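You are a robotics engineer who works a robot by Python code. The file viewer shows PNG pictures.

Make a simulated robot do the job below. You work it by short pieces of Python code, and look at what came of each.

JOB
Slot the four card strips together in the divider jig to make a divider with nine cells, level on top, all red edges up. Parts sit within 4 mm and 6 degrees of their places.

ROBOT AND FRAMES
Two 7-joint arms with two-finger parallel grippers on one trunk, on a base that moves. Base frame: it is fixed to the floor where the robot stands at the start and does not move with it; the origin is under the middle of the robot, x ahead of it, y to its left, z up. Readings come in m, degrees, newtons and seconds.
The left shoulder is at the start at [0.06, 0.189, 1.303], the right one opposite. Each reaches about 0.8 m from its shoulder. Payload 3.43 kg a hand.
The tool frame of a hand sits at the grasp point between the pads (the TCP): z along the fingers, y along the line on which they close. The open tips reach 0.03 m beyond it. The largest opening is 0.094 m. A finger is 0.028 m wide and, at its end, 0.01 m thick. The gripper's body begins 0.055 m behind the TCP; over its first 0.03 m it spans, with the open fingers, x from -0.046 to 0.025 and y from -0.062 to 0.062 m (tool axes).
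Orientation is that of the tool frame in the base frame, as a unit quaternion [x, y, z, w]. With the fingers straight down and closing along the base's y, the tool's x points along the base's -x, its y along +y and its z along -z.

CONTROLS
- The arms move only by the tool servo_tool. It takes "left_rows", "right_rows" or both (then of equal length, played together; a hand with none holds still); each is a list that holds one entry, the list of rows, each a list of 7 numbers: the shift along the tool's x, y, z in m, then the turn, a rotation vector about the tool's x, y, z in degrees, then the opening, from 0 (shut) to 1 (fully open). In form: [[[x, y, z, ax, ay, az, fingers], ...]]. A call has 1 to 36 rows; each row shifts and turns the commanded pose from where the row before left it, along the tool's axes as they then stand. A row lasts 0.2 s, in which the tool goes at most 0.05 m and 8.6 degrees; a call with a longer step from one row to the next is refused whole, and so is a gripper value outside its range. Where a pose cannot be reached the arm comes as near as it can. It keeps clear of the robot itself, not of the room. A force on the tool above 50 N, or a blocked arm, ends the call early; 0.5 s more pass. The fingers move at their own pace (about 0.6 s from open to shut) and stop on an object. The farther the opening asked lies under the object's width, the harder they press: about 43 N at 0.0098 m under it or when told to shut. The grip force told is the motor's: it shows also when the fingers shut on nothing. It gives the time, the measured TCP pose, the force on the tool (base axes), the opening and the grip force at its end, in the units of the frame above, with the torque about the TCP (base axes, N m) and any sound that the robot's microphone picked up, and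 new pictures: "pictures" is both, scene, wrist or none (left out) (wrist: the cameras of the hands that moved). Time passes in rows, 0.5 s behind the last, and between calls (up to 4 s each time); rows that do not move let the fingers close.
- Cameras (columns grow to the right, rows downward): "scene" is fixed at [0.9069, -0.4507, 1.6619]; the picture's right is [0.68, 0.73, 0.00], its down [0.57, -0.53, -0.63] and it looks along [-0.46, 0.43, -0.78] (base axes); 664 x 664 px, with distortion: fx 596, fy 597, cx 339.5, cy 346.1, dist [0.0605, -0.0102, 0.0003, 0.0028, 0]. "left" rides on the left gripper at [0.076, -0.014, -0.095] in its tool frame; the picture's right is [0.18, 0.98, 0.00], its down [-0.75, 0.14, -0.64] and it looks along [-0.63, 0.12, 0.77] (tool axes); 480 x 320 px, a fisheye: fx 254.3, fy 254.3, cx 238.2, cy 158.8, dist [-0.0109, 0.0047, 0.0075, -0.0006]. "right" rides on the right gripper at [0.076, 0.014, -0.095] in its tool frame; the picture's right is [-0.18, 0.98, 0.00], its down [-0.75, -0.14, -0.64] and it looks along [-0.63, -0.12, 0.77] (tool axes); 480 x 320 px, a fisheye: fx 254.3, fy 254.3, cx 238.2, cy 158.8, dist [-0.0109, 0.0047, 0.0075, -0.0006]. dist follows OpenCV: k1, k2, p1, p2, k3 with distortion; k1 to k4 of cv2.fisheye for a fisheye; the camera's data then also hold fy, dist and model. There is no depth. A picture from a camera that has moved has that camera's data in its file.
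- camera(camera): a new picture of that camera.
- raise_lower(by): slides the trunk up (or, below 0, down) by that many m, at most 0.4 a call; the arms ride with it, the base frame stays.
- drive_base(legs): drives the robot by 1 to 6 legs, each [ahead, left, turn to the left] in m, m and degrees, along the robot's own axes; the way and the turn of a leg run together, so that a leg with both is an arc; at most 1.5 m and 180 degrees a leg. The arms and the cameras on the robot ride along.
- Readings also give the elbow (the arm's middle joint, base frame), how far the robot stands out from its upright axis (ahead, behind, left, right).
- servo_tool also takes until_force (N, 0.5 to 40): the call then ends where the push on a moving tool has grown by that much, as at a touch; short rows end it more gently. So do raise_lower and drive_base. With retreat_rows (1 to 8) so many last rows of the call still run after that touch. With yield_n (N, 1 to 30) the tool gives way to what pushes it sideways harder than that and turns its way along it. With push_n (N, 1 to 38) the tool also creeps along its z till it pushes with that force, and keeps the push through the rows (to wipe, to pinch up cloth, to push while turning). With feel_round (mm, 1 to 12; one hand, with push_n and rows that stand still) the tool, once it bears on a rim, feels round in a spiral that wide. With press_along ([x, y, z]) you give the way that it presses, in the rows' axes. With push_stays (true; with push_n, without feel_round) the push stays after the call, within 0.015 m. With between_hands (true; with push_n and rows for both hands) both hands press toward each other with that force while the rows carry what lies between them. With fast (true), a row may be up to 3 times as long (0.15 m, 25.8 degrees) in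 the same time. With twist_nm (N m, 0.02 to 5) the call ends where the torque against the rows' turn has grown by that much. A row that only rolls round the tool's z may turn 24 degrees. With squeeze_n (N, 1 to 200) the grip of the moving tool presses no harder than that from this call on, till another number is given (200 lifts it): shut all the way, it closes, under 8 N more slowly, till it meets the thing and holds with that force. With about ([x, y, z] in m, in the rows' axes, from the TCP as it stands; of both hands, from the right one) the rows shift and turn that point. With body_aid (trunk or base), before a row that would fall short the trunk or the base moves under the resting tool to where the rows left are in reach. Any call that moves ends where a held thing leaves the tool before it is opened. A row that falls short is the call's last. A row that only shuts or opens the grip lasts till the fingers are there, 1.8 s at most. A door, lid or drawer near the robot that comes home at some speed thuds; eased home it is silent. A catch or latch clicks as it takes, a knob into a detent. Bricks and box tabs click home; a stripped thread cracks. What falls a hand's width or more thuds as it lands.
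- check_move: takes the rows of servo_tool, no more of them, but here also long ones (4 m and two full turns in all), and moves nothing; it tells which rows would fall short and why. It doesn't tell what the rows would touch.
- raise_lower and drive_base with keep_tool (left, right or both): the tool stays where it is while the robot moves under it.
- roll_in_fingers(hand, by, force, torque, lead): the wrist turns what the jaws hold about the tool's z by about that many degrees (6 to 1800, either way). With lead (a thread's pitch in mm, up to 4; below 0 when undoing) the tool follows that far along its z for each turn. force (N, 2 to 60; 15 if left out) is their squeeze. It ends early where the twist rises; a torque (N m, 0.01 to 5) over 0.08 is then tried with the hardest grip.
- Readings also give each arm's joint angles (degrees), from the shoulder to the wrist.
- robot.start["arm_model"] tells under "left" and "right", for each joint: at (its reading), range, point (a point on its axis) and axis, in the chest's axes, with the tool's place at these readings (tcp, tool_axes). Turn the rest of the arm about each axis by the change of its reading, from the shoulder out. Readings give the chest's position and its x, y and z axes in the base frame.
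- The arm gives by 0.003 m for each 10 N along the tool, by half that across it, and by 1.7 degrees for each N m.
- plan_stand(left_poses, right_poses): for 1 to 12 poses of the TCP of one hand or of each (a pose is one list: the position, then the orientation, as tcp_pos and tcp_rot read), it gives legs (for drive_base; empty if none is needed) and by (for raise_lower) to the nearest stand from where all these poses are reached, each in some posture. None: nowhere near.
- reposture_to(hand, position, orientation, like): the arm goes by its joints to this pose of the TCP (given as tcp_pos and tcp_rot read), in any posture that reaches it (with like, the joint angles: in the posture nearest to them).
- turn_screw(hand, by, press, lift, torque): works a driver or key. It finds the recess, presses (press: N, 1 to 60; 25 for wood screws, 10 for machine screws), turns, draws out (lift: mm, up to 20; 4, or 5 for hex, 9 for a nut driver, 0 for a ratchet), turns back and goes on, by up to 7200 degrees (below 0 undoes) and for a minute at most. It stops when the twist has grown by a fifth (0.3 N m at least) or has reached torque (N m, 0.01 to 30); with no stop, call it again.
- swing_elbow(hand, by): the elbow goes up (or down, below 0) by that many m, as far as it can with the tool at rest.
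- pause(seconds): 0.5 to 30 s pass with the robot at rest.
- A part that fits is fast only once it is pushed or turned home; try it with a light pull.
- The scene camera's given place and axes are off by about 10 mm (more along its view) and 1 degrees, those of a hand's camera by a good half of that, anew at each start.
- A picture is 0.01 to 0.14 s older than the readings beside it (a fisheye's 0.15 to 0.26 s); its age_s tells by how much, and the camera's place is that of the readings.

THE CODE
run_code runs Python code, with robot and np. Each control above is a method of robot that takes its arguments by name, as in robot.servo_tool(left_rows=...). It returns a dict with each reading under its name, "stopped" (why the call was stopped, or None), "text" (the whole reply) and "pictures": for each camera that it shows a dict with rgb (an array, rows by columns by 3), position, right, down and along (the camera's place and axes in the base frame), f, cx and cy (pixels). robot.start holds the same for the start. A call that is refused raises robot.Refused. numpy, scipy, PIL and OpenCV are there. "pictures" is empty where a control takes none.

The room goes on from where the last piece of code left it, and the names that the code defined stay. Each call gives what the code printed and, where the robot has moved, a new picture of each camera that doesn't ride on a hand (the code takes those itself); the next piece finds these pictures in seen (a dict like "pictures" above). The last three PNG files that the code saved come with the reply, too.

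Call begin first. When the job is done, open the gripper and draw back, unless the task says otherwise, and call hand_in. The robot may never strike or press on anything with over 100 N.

Request:
begin()

```text
The code runs in /workdir/runs/start0.
time: 0.0
left_tcp_pos: [0.412, 0.2304, 1.1198]
left_tcp_rot: [0.0, 1.0, 0.0, -0.001]
left_ft_force: [0.1, -0.6, 0.2]
left_torque: [-0.02, -0.03, -0.01]
left_gripper_width: 0.0943
left_finger_force: 0.0
left_joint angles: [6.8, 22.0, 19.7, 109.1, 0.0, 29.2, -6.8]
left_elbow: [0.2478, 0.2116, 1.5452]
right_tcp_pos: [0.3416, -0.0778, 1.1823]
right_tcp_rot: [0.0, 1.0, 0.0, -0.001]
right_ft_force: [0.0, 0.2, 0.3]
right_torque: [0.02, 0.01, -0.01]
right_gripper_width: 0.094
right_finger_force: 0.0
right_joint angles: [-21.4, 8.3, 15.5, 121.7, 0.0, 34.5, 21.4]
right_elbow: [0.1725, -0.1462, 1.5901]
trunk travel left (down, up): [-0.875, 0.115]
robot x, y, heading: [-0.0004, -0.0023, 0.1]
stands out: [0.459, 0.23, 0.293, 0.273]
chest position: [0.0012, 0.0005, 1.3028]
chest axes: [[1.0, 0.0, -0.0013], [0.0, 1.0, -0.0004], [0.0013, 0.0004, 1.0]]
at 0 s; pictures: scene
```

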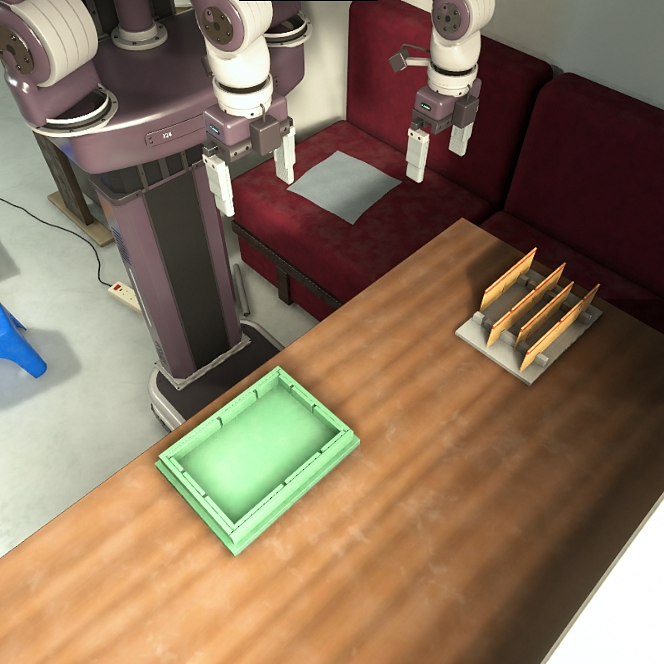

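```python
from PIL import Image
import cv2, json
print(robot.start.keys())
print(robot.start['text'])
print(robot.start['arm_model'])
s=robot.camera(camera='scene')
p=s['pictures']['scene']
print({k:v for k,v in p.items() if k!='rgb'})
im=Image.fromarray(p['rgb'])
im.crop((440,230,620,400)).resize((1080,1020),Image.LANCZOS).save('a.png')
im.crop((140,350,380,570)).resize((1080,990),Image.LANCZOS).save('b.png')
```

```text
dict_keys(['stopped', 'text', 'time', 'left_tcp_pos', 'left_tcp_rot', 'left_ft_force', 'left_torque', 'left_gripper_width', 'left_finger_force', 'left_joint angles', 'left_elbow', 'right_tcp_pos', 'right_tcp_rot', 'right_ft_force', 'right_torque', 'right_gripper_width', 'right_finger_force', 'right_joint angles', 'right_elbow', 'trunk travel left (down, up)', 'robot x, y, heading', 'stands out', 'chest position', 'chest axes', 'pictures', 'arm_model'])
time: 0.0
left_tcp_pos: [0.412, 0.2304, 1.1198]
left_tcp_rot: [0.0, 1.0, 0.0, -0.001]
left_ft_force: [0.1, -0.6, 0.2]
left_torque: [-0.02, -0.03, -0.01]
left_gripper_width: 0.0943
left_finger_force: 0.0
left_joint angles: [6.8, 22.0, 19.7, 109.1, 0.0, 29.2, -6.8]
left_elbow: [0.2478, 0.2116, 1.5452]
right_tcp_pos: [0.3416, -0.0778, 1.1823]
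right_tcp_rot: [0.0, 1.0, 0.0, -0.001]
right_ft_force: [0.0, 0.2, 0.3]
right_torque: [0.02, 0.01, -0.01]
right_gripper_width: 0.094
right_finger_force: 0.0
right_joint angles: [-21.4, 8.3, 15.5, 121.7, 0.0, 34.5, 21.4]
right_elbow: [0.1725, -0.1462, 1.5901]
trunk travel left (down, up): [-0.875, 0.115]
robot x, y, heading: [-0.0004, -0.0023, 0.1]
stands out: [0.459, 0.23, 0.293, 0.273]
chest position: [0.0012, 0.0005, 1.3028]
chest axes: [[1.0, 0.0, -0.0013], [0.0, 1.0, -0.0004], [0.0013, 0.0004, 1.0]]
{'left': {'at': [6.82, 22.01, 19.72, 109.07, 0.0, 29.19, -6.82], 'range': [[-129.0, 129.0], [-18.0, 155.0], [-26.0, 95.0], [2.0, 147.0], [-164.0, 164.0], [-115.0, 55.0], [-172.0, 172.0]], 'point': [[0.0584, 0.1883, -0.0994], [0.0583, 0.1883, 0.0006], [0.1172, 0.1953, 0.1478], [0.2476, 0.2109, 0.2434], [0.3197, 0.2195, 0.1849], [0.409, 0.2302, 0.0244], [0.4091, 0.2302, -0.0456]], 'axis': [[-0.0013, -0.0004, 1.0], [-0.1187, 0.9929, 0.0003], [-0.1187, 0.9929, 0.0003], [-0.1187, 0.9929, 0.0003], [-0.4856, -0.0583, 0.8723], [-0.1186, 0.9929, 0.0003], [-0.0015, -0.0005, 1.0]], 'slides': [False, False, False, False, False, False, False], 'tcp': [0.4093, 0.2303, -0.1806], 'tool_axes': [[-1.0, 0.0, -0.0015], [0.0, 1.0, 0.0005], [0.0015, 0.0005, -1.0]]}, 'right': {'at': [-21.44, 8.27, 15.48, 121.71, -0.01, 34.52, 21.45], 'range': [[-129.0, 129.0], [-18.0, 155.0], [-26.0, 95.0], [2.0, 147.0], [-164.0, 164.0], [-115.0, 55.0], [-172.0, 172.0]], 'point': [[0.0584, -0.1893, -0.0996], [0.0583, -0.1894, 0.0004], [0.0793, -0.1811, 0.1575], [0.1682, -0.1462, 0.289], [0.2406, -0.1177, 0.2375], [0.3378, -0.0796, 0.0861], [0.3379, -0.0795, 0.0161]], 'axis': [[0.0013, 0.0004, -1.0], [-0.3656, 0.9308, -0.0001], [-0.3656, 0.9308, -0.0001], [-0.3656, 0.9308, -0.0001], [0.5287, 0.2076, -0.8231], [-0.3658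, 0.9307, -0.0002], [0.0016, 0.0004, -1.0]], 'slides': [False, False, False, False, False, False, False], 'tcp': [0.3381, -0.0795, -0.1189], 'tool_axes': [[-1.0, -0.0001, -0.0016], [-0.0001, 1.0, 0.0004], [0.0016, 0.0004, -1.0]]}}
{'position': array([ 0.9069, -0.4507,  1.6619]), 'right': array([0.6835, 0.73  , 0.    ]), 'down': array([ 0.5678, -0.5317, -0.6284]), 'along': array([-0.4587,  0.4295, -0.7779]), 'f': 596.0, 'cx': 339.5, 'cy': 346.1, 'fy': 597.0, 'dist': array([ 0.0605, -0.0102,  0.0003,  0.0028,  0.    ]), 'model': 'radial', 'age_s': 0.04}
at 0 s; pictures: a.png, b.png
```

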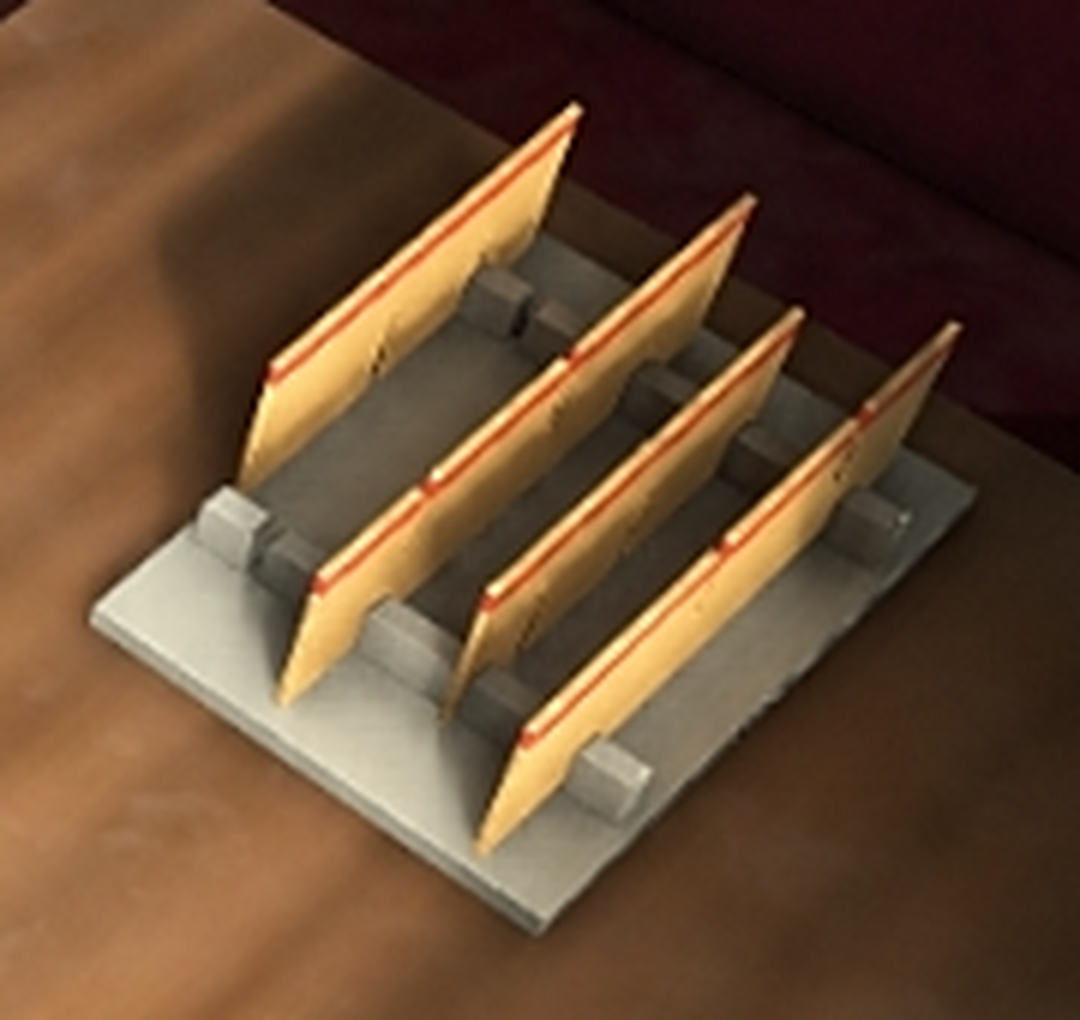

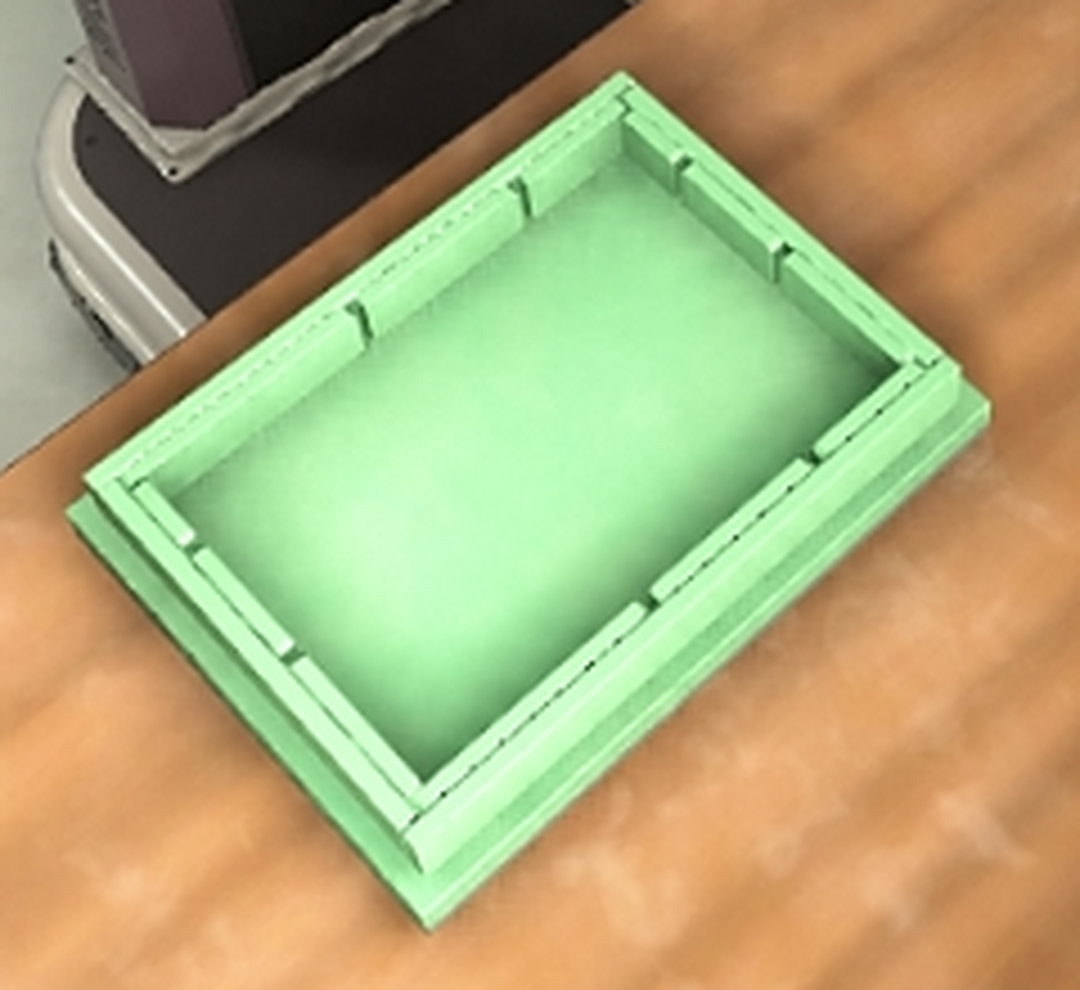

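```python
from scipy.spatial.transform import Rotation as Rot
from scipy.optimize import least_squares
S0=p
def ray(p,uv):
    uv=np.array(uv,float).reshape(-1,1,2)
    K=np.array([[p['f'],0,p['cx']],[0,p.get('fy',p['f']),p['cy']],[0,0,1.]])
    if p['model']=='radial':
        n=cv2.undistortPoints(uv,K,np.array(p['dist'],float)).reshape(-1,2)
    else:
        n=cv2.fisheye.undistortPoints(uv,K,np.array(p['dist'],float)[:4]).reshape(-1,2)
    d=n[:,:1]*np.array(p['right'])+n[:,1:]*np.array(p['down'])+np.array(p['along'])
    return d/np.linalg.norm(d,axis=1,keepdims=True)
def onz(p,uv,z):
    d=ray(p,uv); o=np.array(p['position'])
    return o+d*((z-o[2])/d[:,2:3])
def proj(p,X):
    X=np.array(X,float).reshape(-1,3)-np.array(p['position'])
    c=np.stack([X@p['right'],X@p['down'],X@p['along']],1)
    k=p['dist']
    if p['model']=='radial':
        x=c[:,0]/c[:,2];y=c[:,1]/c[:,2];r2=x*x+y*y
        g=1+k[0]*r2+k[1]*r2**2+k[4]*r2**3
        xd=x*g+2*k[2]*x*y+k[3]*(r2+2*x*x); yd=y*g+k[2]*(r2+2*y*y)+2*k[3]*x*y
    else:
        r=np.hypot(c[:,0],c[:,1]); th=np.arctan2(r,c[:,2])
        td=th*(1+k[0]*th**2+k[1]*th**4+k[2]*th**6+k[3]*th**8)
        xd=c[:,0]/np.maximum(r,1e-12)*td; yd=c[:,1]/np.maximum(r,1e-12)*td
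    return np.stack([p['f']*xd+p['cx'],p.get('fy',p['f'])*yd+p['cy']],1)
def tri(obs):
    A=np.zeros((3,3));b=np.zeros(3)
    for p,uv in obs:
        d=ray(p,uv)[0];M=np.eye(3)-np.outer(d,d);A+=M;b+=M@np.array(p['position'])
    X=np.linalg.solve(A,b)
    return X,[np.round(proj(p,X)[0]-uv,1) for p,uv in obs]
def save(p,name,box=None,sc=2):
    im=Image.fromarray(p['rgb'])
    if box: im=im.crop(box)
    im.resize((int(im.width*sc),int(im.height*sc)),Image.BICUBIC).save(name)
l=robot.camera(camera='left'); r=robot.camera(camera='right')
print(l['text'])
L0=l['pictures']['left'];R0=r['pictures']['right']
print({k:v for k,v in L0.items() if k!='rgb'})
save(L0,'a.png');save(R0,'b.png')
for z in (0.7,0.75,0.8):
    print(z,onz(S0,[(278,366),(360,441),(235,554),(155,464),(455,333),(530,384),(603,312)],z).round(3))
```

```text
taken
{'position': array([0.3375, 0.217 , 1.2152]), 'right': array([-1.841e-01,  9.829e-01, -6.000e-04]), 'down': array([0.7546, 0.1417, 0.6407]), 'along': array([ 0.6299,  0.1175, -0.7678]), 'f': 254.3, 'cx': 238.2, 'cy': 158.8, 'fy': 254.3, 'dist': array([-0.0109,  0.0047,  0.0075, -0.0006]), 'model': 'fisheye', 'age_s': 0.229}
0.7 [[ 0.292 -0.046  0.7  ]
 [ 0.529 -0.045  0.7  ]
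 [ 0.538 -0.336  0.7  ]
 [ 0.312 -0.344  0.7  ]
 [ 0.48   0.282  0.7  ]
 [ 0.664  0.287  0.7  ]
 [ 0.657  0.557  0.7  ]]
0.75 [[ 0.324 -0.067  0.75 ]
 [ 0.548 -0.066  0.75 ]
 [ 0.557 -0.342  0.75 ]
 [ 0.342 -0.349  0.75 ]
 [ 0.502  0.244  0.75 ]
 [ 0.677  0.249  0.75 ]
 [ 0.67   0.504  0.75 ]]
0.8 [[ 0.356 -0.088  0.8  ]
 [ 0.568 -0.087  0.8  ]
 [ 0.576 -0.348  0.8  ]
 [ 0.373 -0.355  0.8  ]
 [ 0.524  0.206  0.8  ]
 [ 0.689  0.211  0.8  ]
 [ 0.683  0.452  0.8  ]]
at 0 s; pictures: a.png, b.png
```

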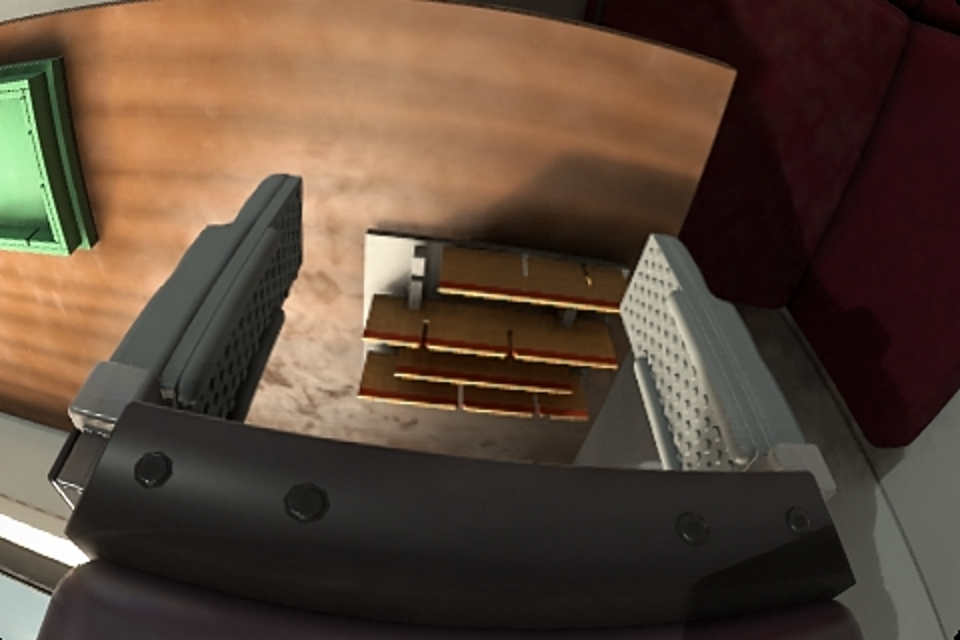

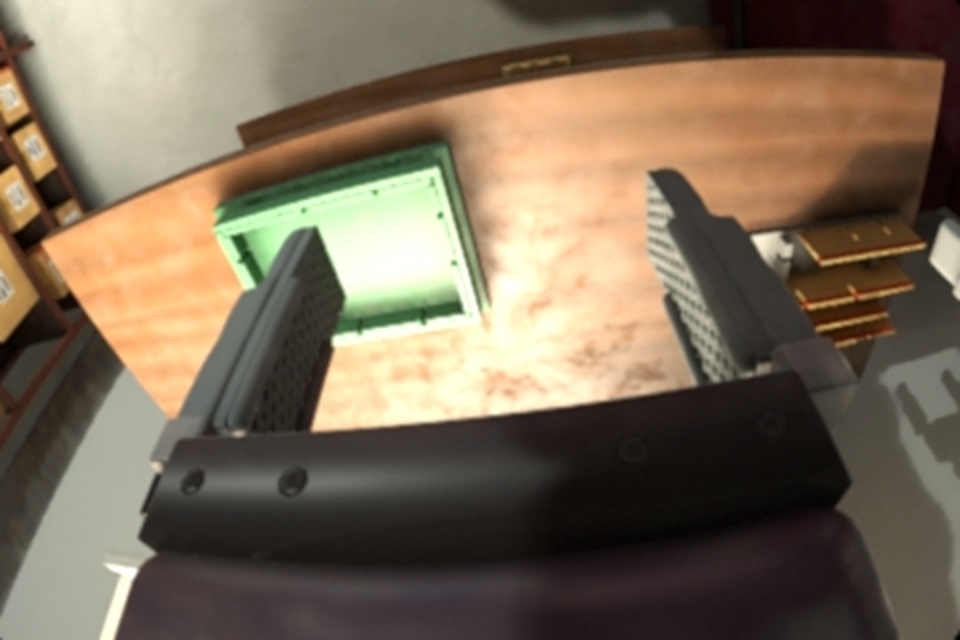

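```python
def sa(u,v): return (440+u/6-0.5+0,230+v/6-0.5)
def sb(u,v): return (140+u/4.5-0.5,350+v/4.5-0.5)
def h(u,v): return (u/2-0.25,v/2-0.25)
for n,a,b in [('rack corner',sa(92,612),h(366,232)),('s1 top -y',sa(272,368),h(438,292)),('s2 top -y',sa(317,578),h(364,338)),('s2 top +y',sa(750,197),h(616,367)),
  ('s3 -y',sa(487,592),h(395,376)),('s3 +y',sa(797,310),h(571,392)),('s4 -y',sa(527,732),h(359,397)),('s4 +y',sa(955,325),h(587,420)),('table corner',(463,218),h(737,70))]:
    print(n,*[np.round(x,4) for x in tri([(S0,a),(L0,b)])])
for n,a,b in [('jig',sb(622,72),h(440,163)),('jig',sb(990,408),h(488,312)),('jig',sb(67,512),h(217,207)),('table corner',(463,218),h(944,60))]:
    print(n,*[np.round(x,4) for x in tri([(S0,a),(R0,b)])])
```

```text
rack corner [0.5514 0.1637 0.8627] [[ 1.9 -0.4]
 [-1.3 -1.6]]
s1 top -y [0.5542 0.2263 0.9236] [[ 2.5 -1. ]
 [-2.  -2.4]]
s2 top -y [0.6113 0.1746 0.9211] [[ 2.8 -1. ]
 [-1.9 -2.2]]
s2 top +y [0.6048 0.3826 0.9237] [[ 1.5 -1.2]
 [-1.2 -1.4]]
s3 -y [0.6463 0.2022 0.9238] [[ 3.  -1.3]
 [-1.9 -2.3]]
s3 +y [0.6407 0.3538 0.923 ] [[ 1.9 -1.4]
 [-1.4 -1.6]]
s4 -y [0.682  0.172  0.9218] [[ 3.3 -1.4]
 [-1.9 -2.3]]
s4 +y [0.6747 0.3805 0.9238] [[ 2.1 -1.7]
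 [-1.5 -1.7]]
table corner [0.3583 0.4167 0.8573] [[ 0.5 -0.2]
 [-0.5 -0.6]]
jig [ 0.4142 -0.1242  0.8912] [[ 1.  -0.2]
 [-1.  -0.3]]
jig [ 0.5936 -0.115   0.8688] [[ 0.5 -0.2]
 [-0.4 -0.1]]
jig [ 0.4144 -0.3586  0.8631] [[ 3.2  0.3]
 [-2.1 -0.5]]
table corner [0.3553 0.4198 0.8532] [[ 0. -0.]
 [-0. -0.]]
at 0 s; pictures: none, as the robot has not moved
```

```python
ST={'last':robot.start}
def upd(r):
    ST['last']=r
    return r
def pose(hand):
    r=ST['last']
    return np.array(r[hand+'_tcp_pos'],float),Rot.from_quat(r[hand+'_tcp_rot'])
RD=Rot.from_quat([0,1,0,0])
def ori(yaw=0,pitch=0,roll=0):
    # yaw about base z ; pitch about tool y ; roll about tool x
    return Rot.from_euler('z',yaw,degrees=True)*RD*Rot.from_euler('y',pitch,degrees=True)*Rot.from_euler('x',roll,degrees=True)
GR={'left':1.0,'right':1.0}
def mkrows(p0,R0_,p1,R1,g,step=0.03,ast=7.0,nmin=1):
    dp=np.array(p1,float)-p0; rv=(R0_.inv()*R1).as_rotvec()
    n=int(max(nmin,np.ceil(np.linalg.norm(dp)/step),np.ceil(np.degrees(np.linalg.norm(rv))/ast)))
    rows=[];R=R0_
    for i in range(n):
        rows.append([float(x) for x in (*R.inv().apply(dp/n),*np.degrees(rv/n),g)])
        R=R*Rot.from_rotvec(rv/n)
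    return rows
def brief(r,hand):
    p=r[hand+'_tcp_pos'];R=Rot.from_quat(r[hand+'_tcp_rot'])
    e=(R*RD.inv()).as_euler('xyz',degrees=True)
    print(hand,'t',r['time'],'pos',p,'rpy',e.round(2),'F',r[hand+'_ft_force'],'T',r[hand+'_torque'],'w',r[hand+'_gripper_width'],'ff',r[hand+'_finger_force'],'stop',r['stopped'])
    for line in r['text'].split('\n'):
        if any(k in line.lower() for k in ('sound','short','heard','micro')): print('  !',line)
def move(hand,p1,R1=None,g=None,step=0.03,ast=7.0,nmin=1,quiet=False,hold=0,**kw):
    p0,R0_=pose(hand)
    if R1 is None: R1=R0_
    if g is not None: GR[hand]=g
    rows=mkrows(p0,R0_,p1,R1,GR[hand],step,ast,nmin)+[[0,0,0,0,0,0,GR[hand]]]*hold
    while rows:
        r=upd(robot.servo_tool(**{hand+'_rows':[rows[:36]]},**kw)); rows=rows[36:]
        if r['stopped']: break
    if not quiet or r['stopped']: brief(r,hand)
    return r
def check(hand,p1,R1):
    p0,R0_=pose(hand)
    rows=mkrows(p0,R0_,p1,R1,GR[hand],0.05,15)
    print(robot.check_move(**{hand+'_rows':[rows]})['text'])
V={}
def shot(name,cam='left'):
    r=robot.camera(camera=cam); p=dict(r['pictures'][cam])
    if cam!='scene':
        p['tcp'],p['R']=pose(cam)
    p['cam']=cam
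    V[name]=p
    return p
check('right',[0.30,-0.45,1.18],ori(0))
check('left',[0.56,0.28,1.02],ori(0,-15))
r=move('right',[0.30,-0.45,1.18],ori(0))
print(r['text'])
```

```text
every row is in reach
every row is in reach
right t 3.8 pos [0.2983, -0.4514, 1.182] rpy [0.   0.11 0.  ] F [-0.5, -0.4, -0.4] T [-0.03, -0.04, -0.03] w 0.094 ff 0.0 stop None
time: 3.8
left_tcp_pos: [0.4127, 0.2299, 1.1207]
left_tcp_rot: [0.0, 1.0, 0.0, -0.001]
left_ft_force: [0.1, -0.8, 0.2]
left_torque: [0.0, 0.01, -0.01]
left_gripper_width: 0.0943
left_finger_force: 0.0
left_joint angles: [6.8, 22.1, 19.7, 109.0, 0.0, 29.3, -6.8]
left_elbow: [0.2493, 0.2125, 1.5441]
right_tcp_pos: [0.2983, -0.4514, 1.182]
right_tcp_rot: [0.0, 1.0, 0.0, -0.001]
right_ft_force: [-0.5, -0.4, -0.4]
right_torque: [-0.03, -0.04, -0.03]
right_gripper_width: 0.094
right_finger_force: 0.0
right_joint angles: [47.8, 16.0, 14.5, 110.1, -0.1, 39.4, -47.7]
right_elbow: [0.1639, -0.3039, 1.5758]
right joints allow a turn about the tool's z of: [220.0, -120.0]
trunk travel left (down, up): [-0.875, 0.115]
robot x, y, heading: [-0.0004, -0.0023, 0.1]
stands out: [0.459, 0.23, 0.292, 0.513]
chest position: [0.0012, -0.0002, 1.3013]
chest axes: [[1.0, 0.0, -0.0012], [0.0, 1.0, 0.0005], [0.0012, -0.0005, 1.0]]
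at 4 s; pictures: scene
```

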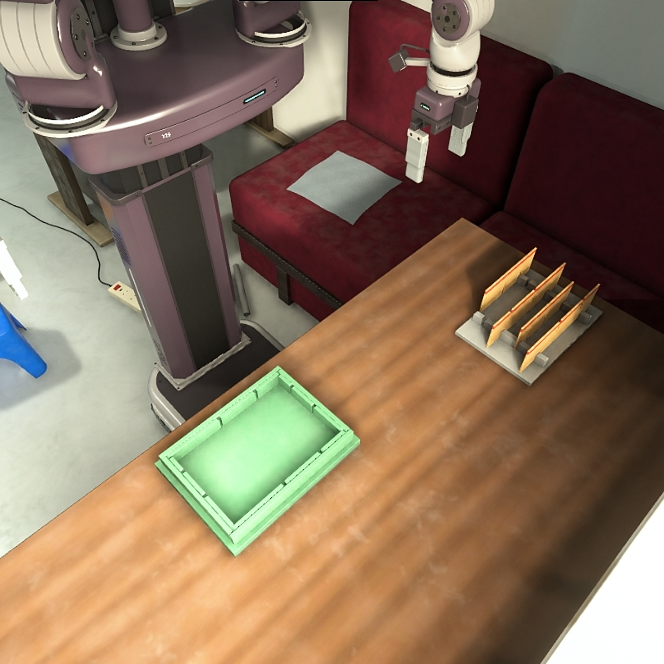

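```python
move('left',[0.60,0.29,1.01],ori(0),hold=2); save(shot('r0'),'a.png')
move('left',[0.60,0.29,1.01],ori(90),hold=2); save(shot('r90'),'b.png')
print(ST['last']['left_joint angles'])
move('left',[0.60,0.29,1.01],ori(0),hold=0)
move('left',[0.63,0.27,1.01],ori(-90),hold=2); save(shot('r-90'),'c.png')
print(ST['last']['text'])
```

```text
left t 6.1 pos [0.5976, 0.2903, 1.0138] rpy [0.   0.23 0.  ] F [-0.5, -0.2, 0.5] T [0.03, -0.01, -0.03] w 0.0943 ff 0.1 stop None
left t 9.9 pos [0.6008, 0.2913, 1.0068] rpy [-8.000e-02  8.000e-02  8.992e+01] F [-0.2, -0.3, -0.1] T [0.0, -0.01, -0.01] w 0.0943 ff 0.2 stop None
[10.8, 72.6, 4.7, 50.6, 0.2, 51.9, 78.8]
left t 12.9 pos [0.5991, 0.2891, 1.0108] rpy [-0.11 -0.11 -0.11] F [-0.5, 0.6, -0.4] T [0.01, 0.0, 0.01] w 0.0943 ff 0.0 stop None
left t 14.8 pos [0.6154, 0.2798, 1.0093] rpy [ 4.000e-02 -1.100e-01 -4.528e+01] F [0.1, -1.0, -1.3] T [0.01, 0.02, -0.03] w 0.0943 ff 0.1 stop None
  ! left hand out of reach, approached as far as the arm can: row 7 (row 7: joint 6 at its end (1 is at the shoulder); short by 0.003 m and 3.0 degrees)
time: 14.8
left_tcp_pos: [0.6154, 0.2798, 1.0093]
left_tcp_rot: [0.385, 0.923, 0.0, 0.001]
left_ft_force: [0.1, -1.0, -1.3]
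left_torque: [0.01, 0.02, -0.03]
left_gripper_width: 0.0943
left_finger_force: 0.1
left_joint angles: [9.4, 78.2, -2.2, 48.6, 0.2, 55.1, -54.8]
left_elbow: [0.3744, 0.2383, 1.3428]
left hand out of reach, approached as far as the arm can: row 7 (row 7: joint 6 at its end (1 is at the shoulder); short by 0.003 m and 3.0 degrees)
right_tcp_pos: [0.297, -0.4511, 1.182]
right_tcp_rot: [0.0, 1.0, 0.0, -0.001]
right_ft_force: [0.2, 0.6, 0.2]
right_torque: [0.01, -0.01, -0.02]
right_gripper_width: 0.094
right_finger_force: 0.0
right_joint angles: [48.0, 15.8, 14.9, 110.0, 0.0, 39.3, -48.0]
right_elbow: [0.1642, -0.3019, 1.5729]
left joints allow a turn about the tool's z of: [110.0, -220.0]
trunk travel left (down, up): [-0.875, 0.115]
robot x, y, heading: [-0.0004, -0.0023, 0.1]
stands out: [0.67, 0.23, 0.347, 0.513]
chest position: [0.0017, -0.0005, 1.3036]
chest axes: [[1.0, 0.0, -0.0018], [0.0, 1.0, 0.0003], [0.0018, -0.0003, 1.0]]
at 15 s; pictures: scene, a.png, b.png, c.png
```

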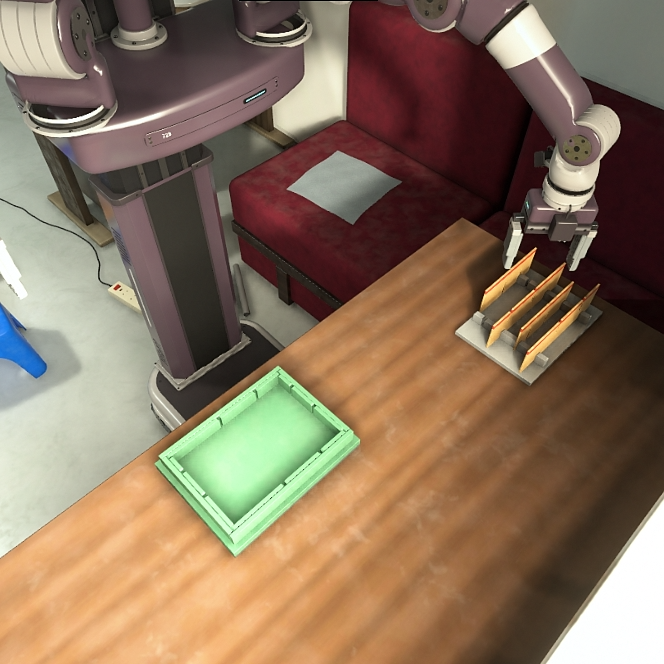

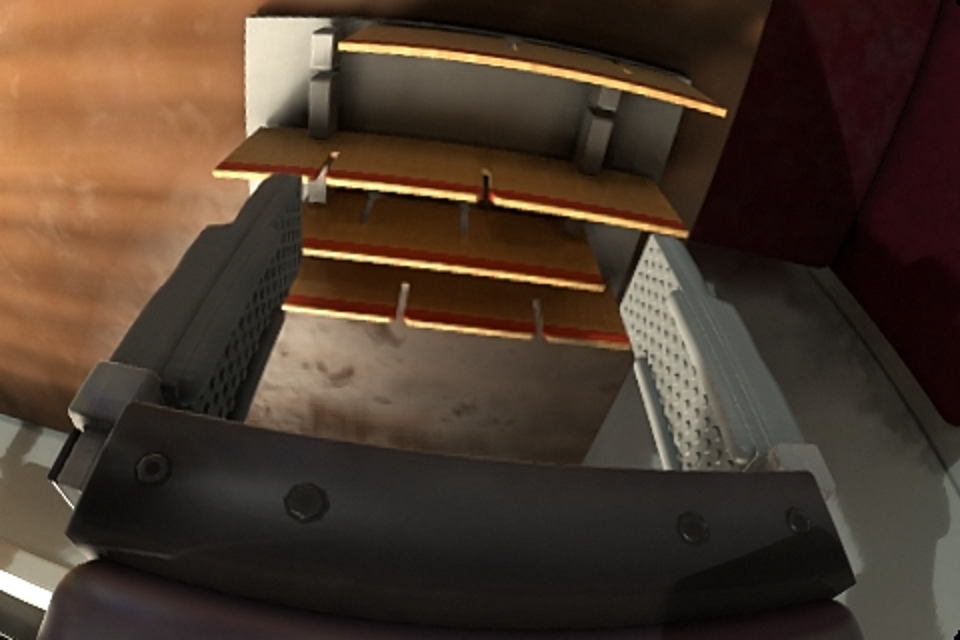

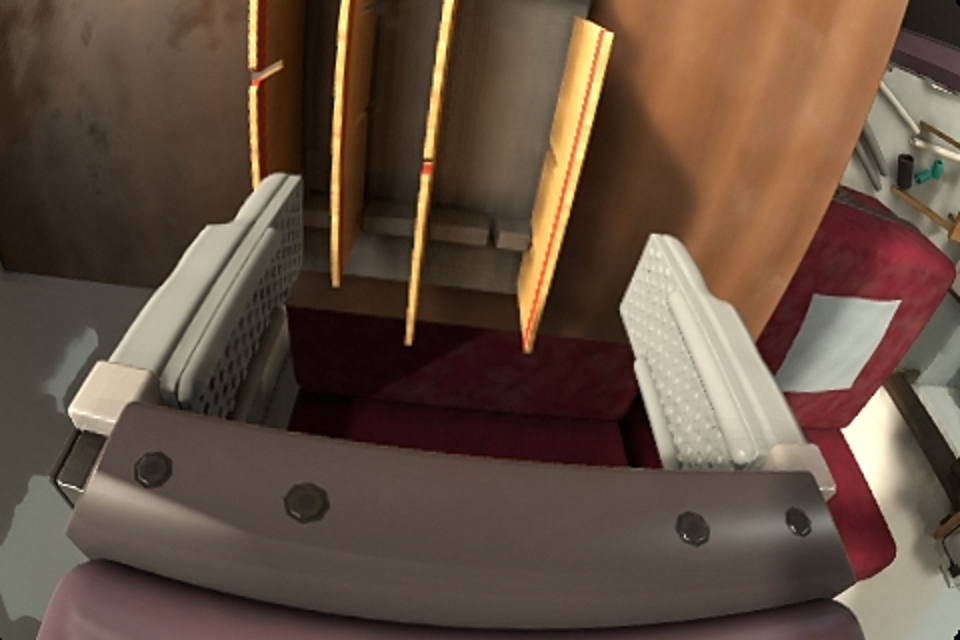

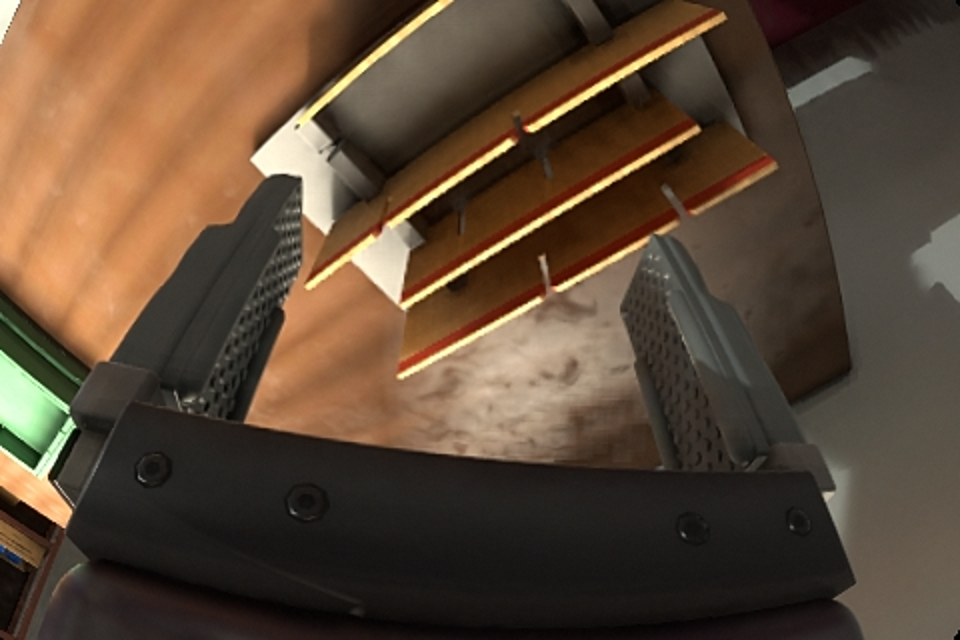

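```python
def P(p,R): return [float(x) for x in (*p,*R.as_quat())]
poses=[P([0.68,0.28,0.915],ori(90)),P([0.68,0.28,1.03],ori(90)),P([0.555,0.30,0.915],ori(90)),P([0.61,0.28,0.915],ori(-90)),
 P([0.47,-0.24,0.91],ori(90)),P([0.52,-0.24,0.91],ori(-90)),P([0.52,-0.24,1.03],ori(-90)),P([0.50,-0.25,0.91],ori(0)),P([0.50,-0.18,0.91],ori(0)),P([0.50,-0.25,1.03],ori(0))]
print(robot.plan_stand(left_poses=poses)['text'])
save(V['r0'],'a.png',(100,0,380,120),4)
save(V['r90'],'b.png',(180,0,330,190),5)
```

```text
legs: [[0.15, -0.075, 0.0], [0.0, 0.0, -15.0]]
by: -0.1
at 15 s; pictures: scene, a.png, b.png
```

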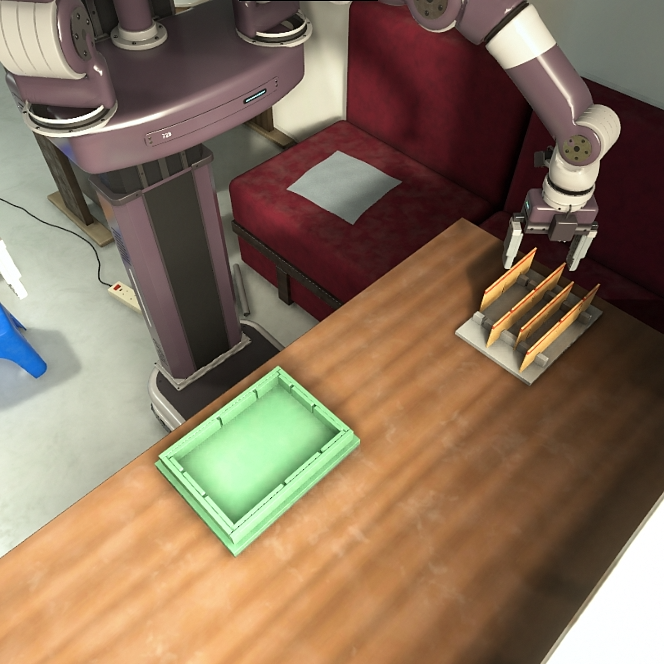

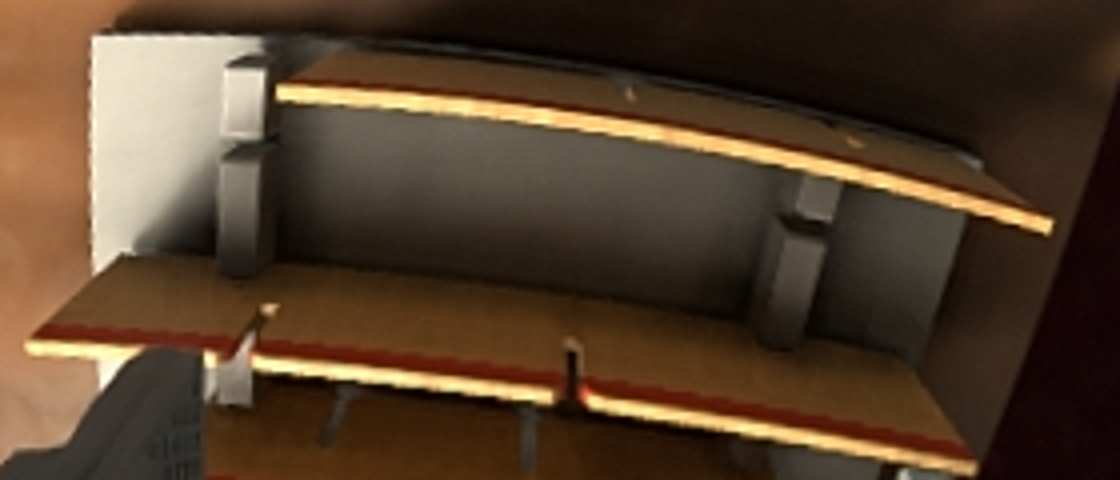

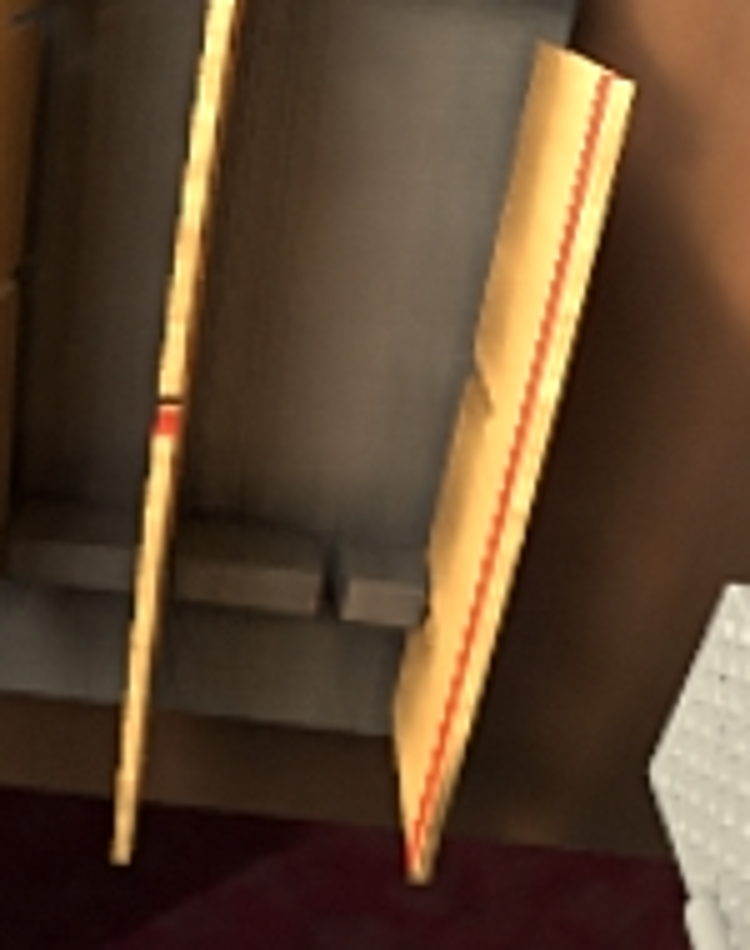

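```python
move('left',[0.45,0.25,1.10],ori(0))
r=upd(robot.drive_base(legs=[[0.12,-0.075,0.0],[0,0,-15.0]]))
print(r['text'])
```

```text
left t 16.6 pos [0.4489, 0.2494, 1.098] rpy [0.34 0.   0.  ] F [0.9, -1.3, 0.2] T [0.01, 0.02, 0.01] w 0.0943 ff 0.1 stop None
time: 18.9
left_tcp_pos: [0.6161, 0.0578, 1.0971]
left_tcp_rot: [0.125, 0.992, 0.002, -0.001]
left_ft_force: [0.2, 1.3, -0.2]
left_torque: [-0.01, 0.02, 0.0]
left_gripper_width: 0.0943
left_finger_force: 0.0
left_joint angles: [8.9, 33.1, 14.3, 102.4, -0.3, 30.2, -8.7]
left_elbow: [0.4486, 0.0743, 1.5184]
right_tcp_pos: [0.2952, -0.5849, 1.1813]
right_tcp_rot: [0.124, 0.992, 0.001, -0.002]
right_ft_force: [-0.2, 0.2, 0.6]
right_torque: [0.0, 0.01, 0.0]
right_gripper_width: 0.094
right_finger_force: 0.1
right_joint angles: [47.9, 15.5, 16.0, 109.2, -0.1, 39.3, -47.8]
right_elbow: [0.2012, -0.4095, 1.5739]
trunk travel left (down, up): [-0.877, 0.113]
robot x, y, heading: [0.1175, -0.0738, -14.4]
stands out: [0.498, 0.262, 0.312, 0.513]
chest position: [0.1195, -0.0746, 1.3039]
chest axes: [[0.9692, -0.2464, -0.0022], [0.2464, 0.9692, 0.0003], [0.002, -0.0008, 1.0]]
at 19 s; pictures: scene
```

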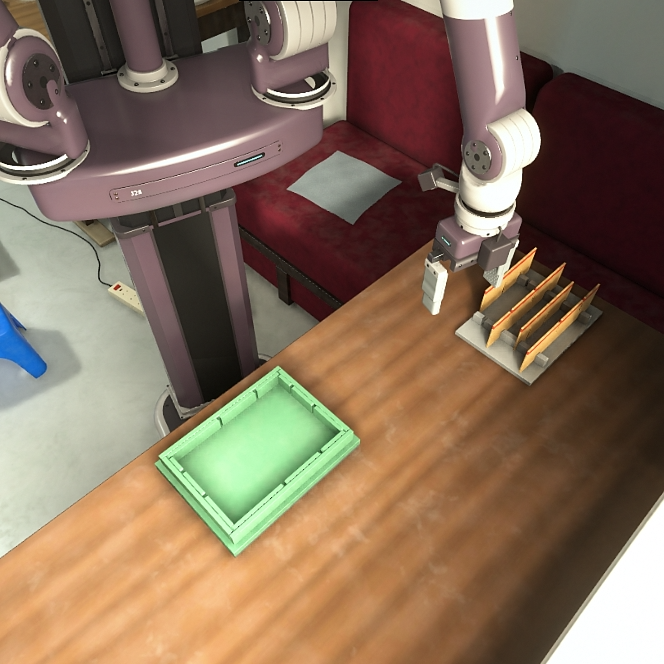

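```python
def camgo(c,yaw,pitch=0,hand='left',**kw):
    R=ori(yaw,pitch)
    off=np.array([0.076,-0.014 if hand=='left' else 0.014,-0.095])
    return move(hand,np.array(c)-R.apply(off),R,hold=3,**kw)
camgo([0.40,-0.24,1.12],0); save(shot('j0'),'a.png')
camgo([0.50,-0.12,1.12],-90); save(shot('j-90'),'b.png')
print(ST['last']['left_joint angles'])
camgo([0.58,-0.24,1.12],-179); save(shot('j180'),'c.png')
print(ST['last']['left_joint angles'])
```

```text
left t 21.8 pos [0.4761, -0.2288, 1.0275] rpy [0.23 0.11 0.  ] F [0.3, -0.7, 0.2] T [-0.04, -0.01, -0.03] w 0.0943 ff 0.1 stop None
left t 25.1 pos [0.5122, -0.1928, 1.0233] rpy [ 8.000e-02 -2.400e-01 -8.951e+01] F [0.4, 0.2, 0.8] T [0.0, -0.02, -0.03] w 0.0943 ff 0.0 stop None
[-30.2, 43.1, 19.5, 93.8, 0.4, 23.2, -45.6]
left t 28.4 pos [0.5045, -0.2568, 1.025] rpy [ 1.1000e-01 -0.0000e+00 -1.7943e+02] F [0.8, 0.0, -0.3] T [0.02, 0.0, -0.01] w 0.0943 ff 0.1 stop None
[-36.8, 49.0, 16.2, 83.5, 0.3, 31.1, -128.7]
at 28 s; pictures: scene, a.png, b.png, c.png
```

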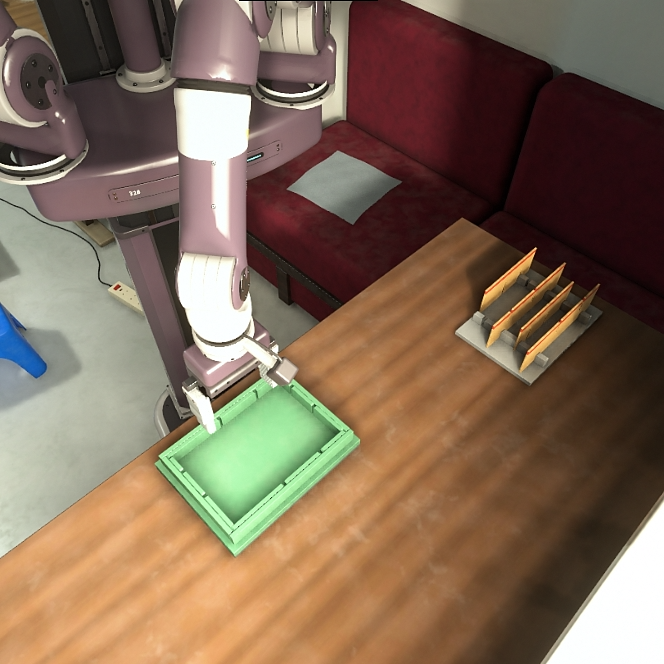

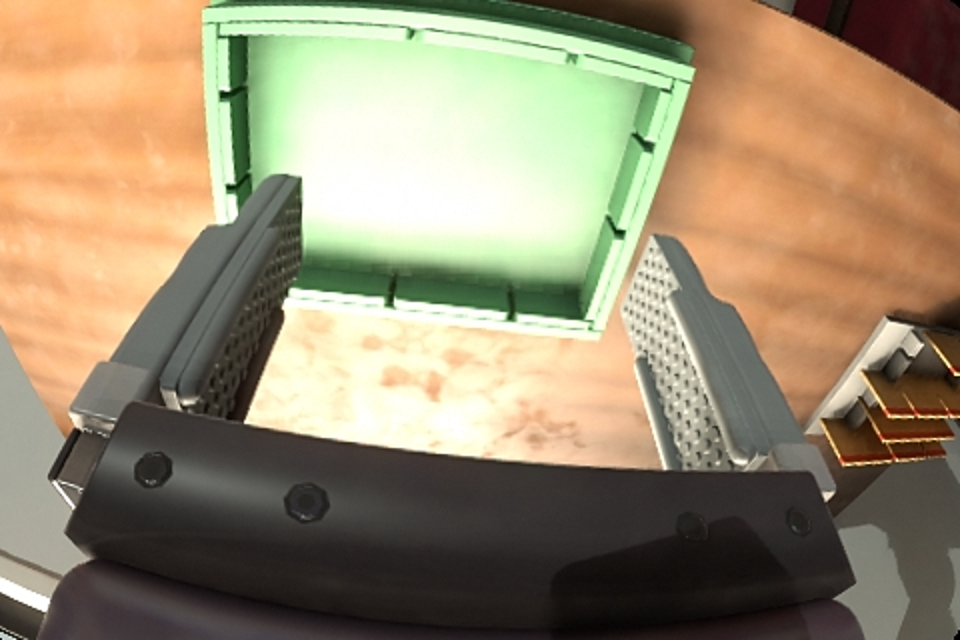

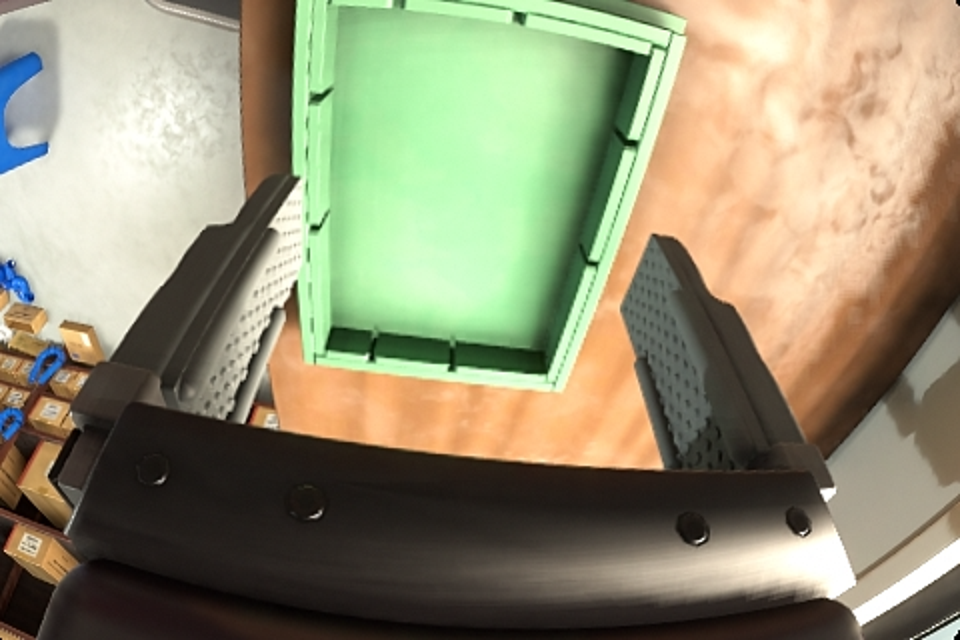

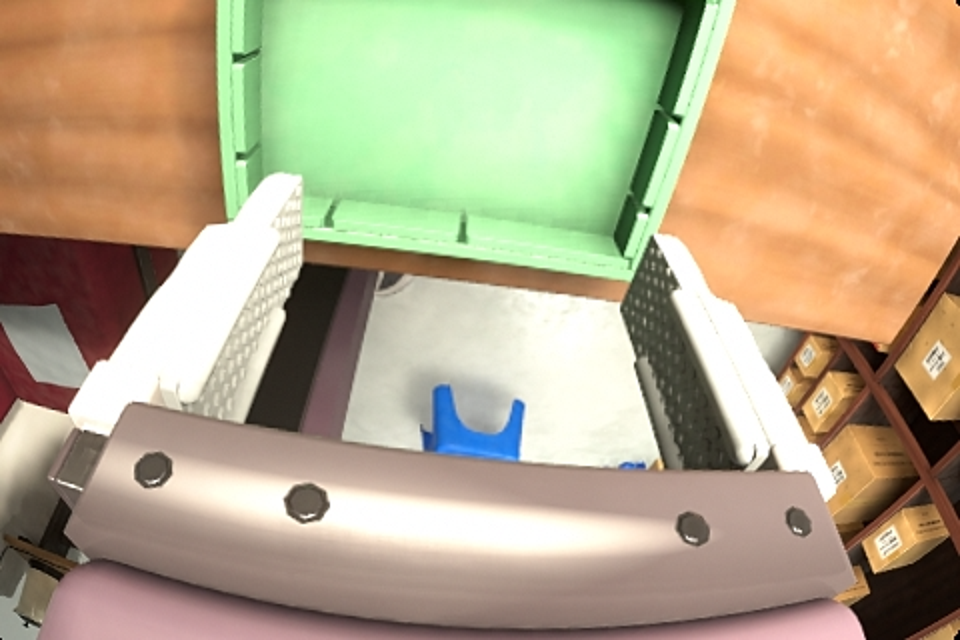

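```python
camgo([0.62,-0.23,1.06],-179); save(shot('j180b'),'a.png')
camgo([0.49,-0.09,1.06],-90); shot('j-90b')
camgo([0.48,-0.27,1.05],-90); save(shot('j-90c'),'b.png')
camgo([0.40,-0.13,1.10],-45); shot('j-45')
camgo([0.38,-0.23,1.06],0); shot('j0b')
camgo([0.42,-0.36,1.10],45); shot('j45')
camgo([0.51,-0.38,1.10],90); shot('j90')
print(ST['last']['left_joint angles'])
camgo([0.50,-0.19,1.05],90); save(shot('j90b'),'c.png')
for k,p in V.items():
    Rc=np.stack([p['right'],p['down'],p['along']],1)
    print(k,p['R'].inv().apply(p['position']-p['tcp']).round(4),(p['R'].inv()*Rot.from_matrix(Rc)).as_rotvec(degrees=True).round(2),p['age_s'])
```

```text
left t 29.8 pos [0.5429, -0.2429, 0.9637] rpy [-0.0000e+00 -1.1000e-01 -1.7885e+02] F [-0.4, -0.1, 1.0] T [-0.01, 0.01, 0.0] w 0.0943 ff 0.1 stop None
left t 33.0 pos [0.5046, -0.1664, 0.9663] rpy [  0.65   0.16 -90.16] F [-0.4, 0.9, -0.8] T [0.01, -0.01, -0.01] w 0.0943 ff 0.0 stop None
left t 35.1 pos [0.496, -0.3486, 0.9553] rpy [ -0.49   0.   -90.  ] F [-0.8, -0.1, -0.2] T [0.01, 0.0, -0.03] w 0.0943 ff 0.0 stop None
left t 37.4 pos [0.4635, -0.1725, 1.0033] rpy [ 4.000e-02 -1.100e-01 -4.492e+01] F [-1.1, 0.3, 0.6] T [-0.02, -0.01, -0.05] w 0.0943 ff 0.1 stop None
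left t 39.4 pos [0.4523, -0.2156, 0.9656] rpy [0.23 0.   0.  ] F [1.0, 0.3, -0.8] T [0.03, 0.02, 0.02] w 0.0943 ff 0.1 stop None
left t 41.5 pos [0.4652, -0.2961, 1.0058] rpy [-0.15 -0.06 44.92] F [0.1, -0.6, 0.8] T [-0.02, 0.01, 0.0] w 0.0943 ff 0.1 stop None
left t 43.6 pos [0.496, -0.3054, 1.0026] rpy [-8.000e-02  8.000e-02  9.016e+01] F [-0.2, -0.3, 0.4] T [-0.01, 0.0, 0.0] w 0.0943 ff 0.1 stop None
[-41.3, 57.1, 15.0, 71.8, -0.1, 35.8, 145.8]
left t 46.3 pos [0.4888, -0.1138, 0.9546] rpy [ 0.16 -0.   90.08] F [0.0, 0.2, 0.3] T [0.0, 0.02, 0.02] w 0.0943 ff 0.1 stop None
r0 [ 0.0756 -0.0151 -0.095 ] [-33.23 -27.62  75.99] 0.244
r90 [ 0.0761 -0.0154 -0.0946] [-33.12 -27.68  76.15] 0.237
r-90 [ 0.0766 -0.0125 -0.0944] [-33.21 -27.54  75.85] 0.227
j0 [ 0.0762 -0.0155 -0.0928] [-33.28 -27.78  76.04] 0.23
j-90 [ 0.0769 -0.0137 -0.0957] [-33.32 -27.65  76.04] 0.223
j180 [ 0.0776 -0.0146 -0.0948] [-33.28 -27.65  75.98] 0.217
j180b [ 0.0767 -0.0145 -0.0962] [-33.24 -27.67  75.99] 0.231
j-90b [ 0.0757 -0.0145 -0.096 ] [-33.18 -27.77  75.73] 0.241
j-90c [ 0.0769 -0.0143 -0.0957] [-33.18 -27.49  76.  ] 0.237
j-45 [ 0.0771 -0.012  -0.0955] [-33.35 -27.63  75.97] 0.216
j0b [ 0.0765 -0.0135 -0.0953] [-33.37 -27.67  75.91] 0.228
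j45 [ 0.0762 -0.0139 -0.095 ] [-33.12 -27.53  75.86] 0.224
j90 [ 0.0757 -0.0139 -0.0957] [-33.16 -27.67  75.9 ] 0.22
j90b [ 0.0755 -0.0138 -0.097 ] [-33.25 -27.6   75.92] 0.215
at 46 s; pictures: scene, a.png, b.png, c.png
```

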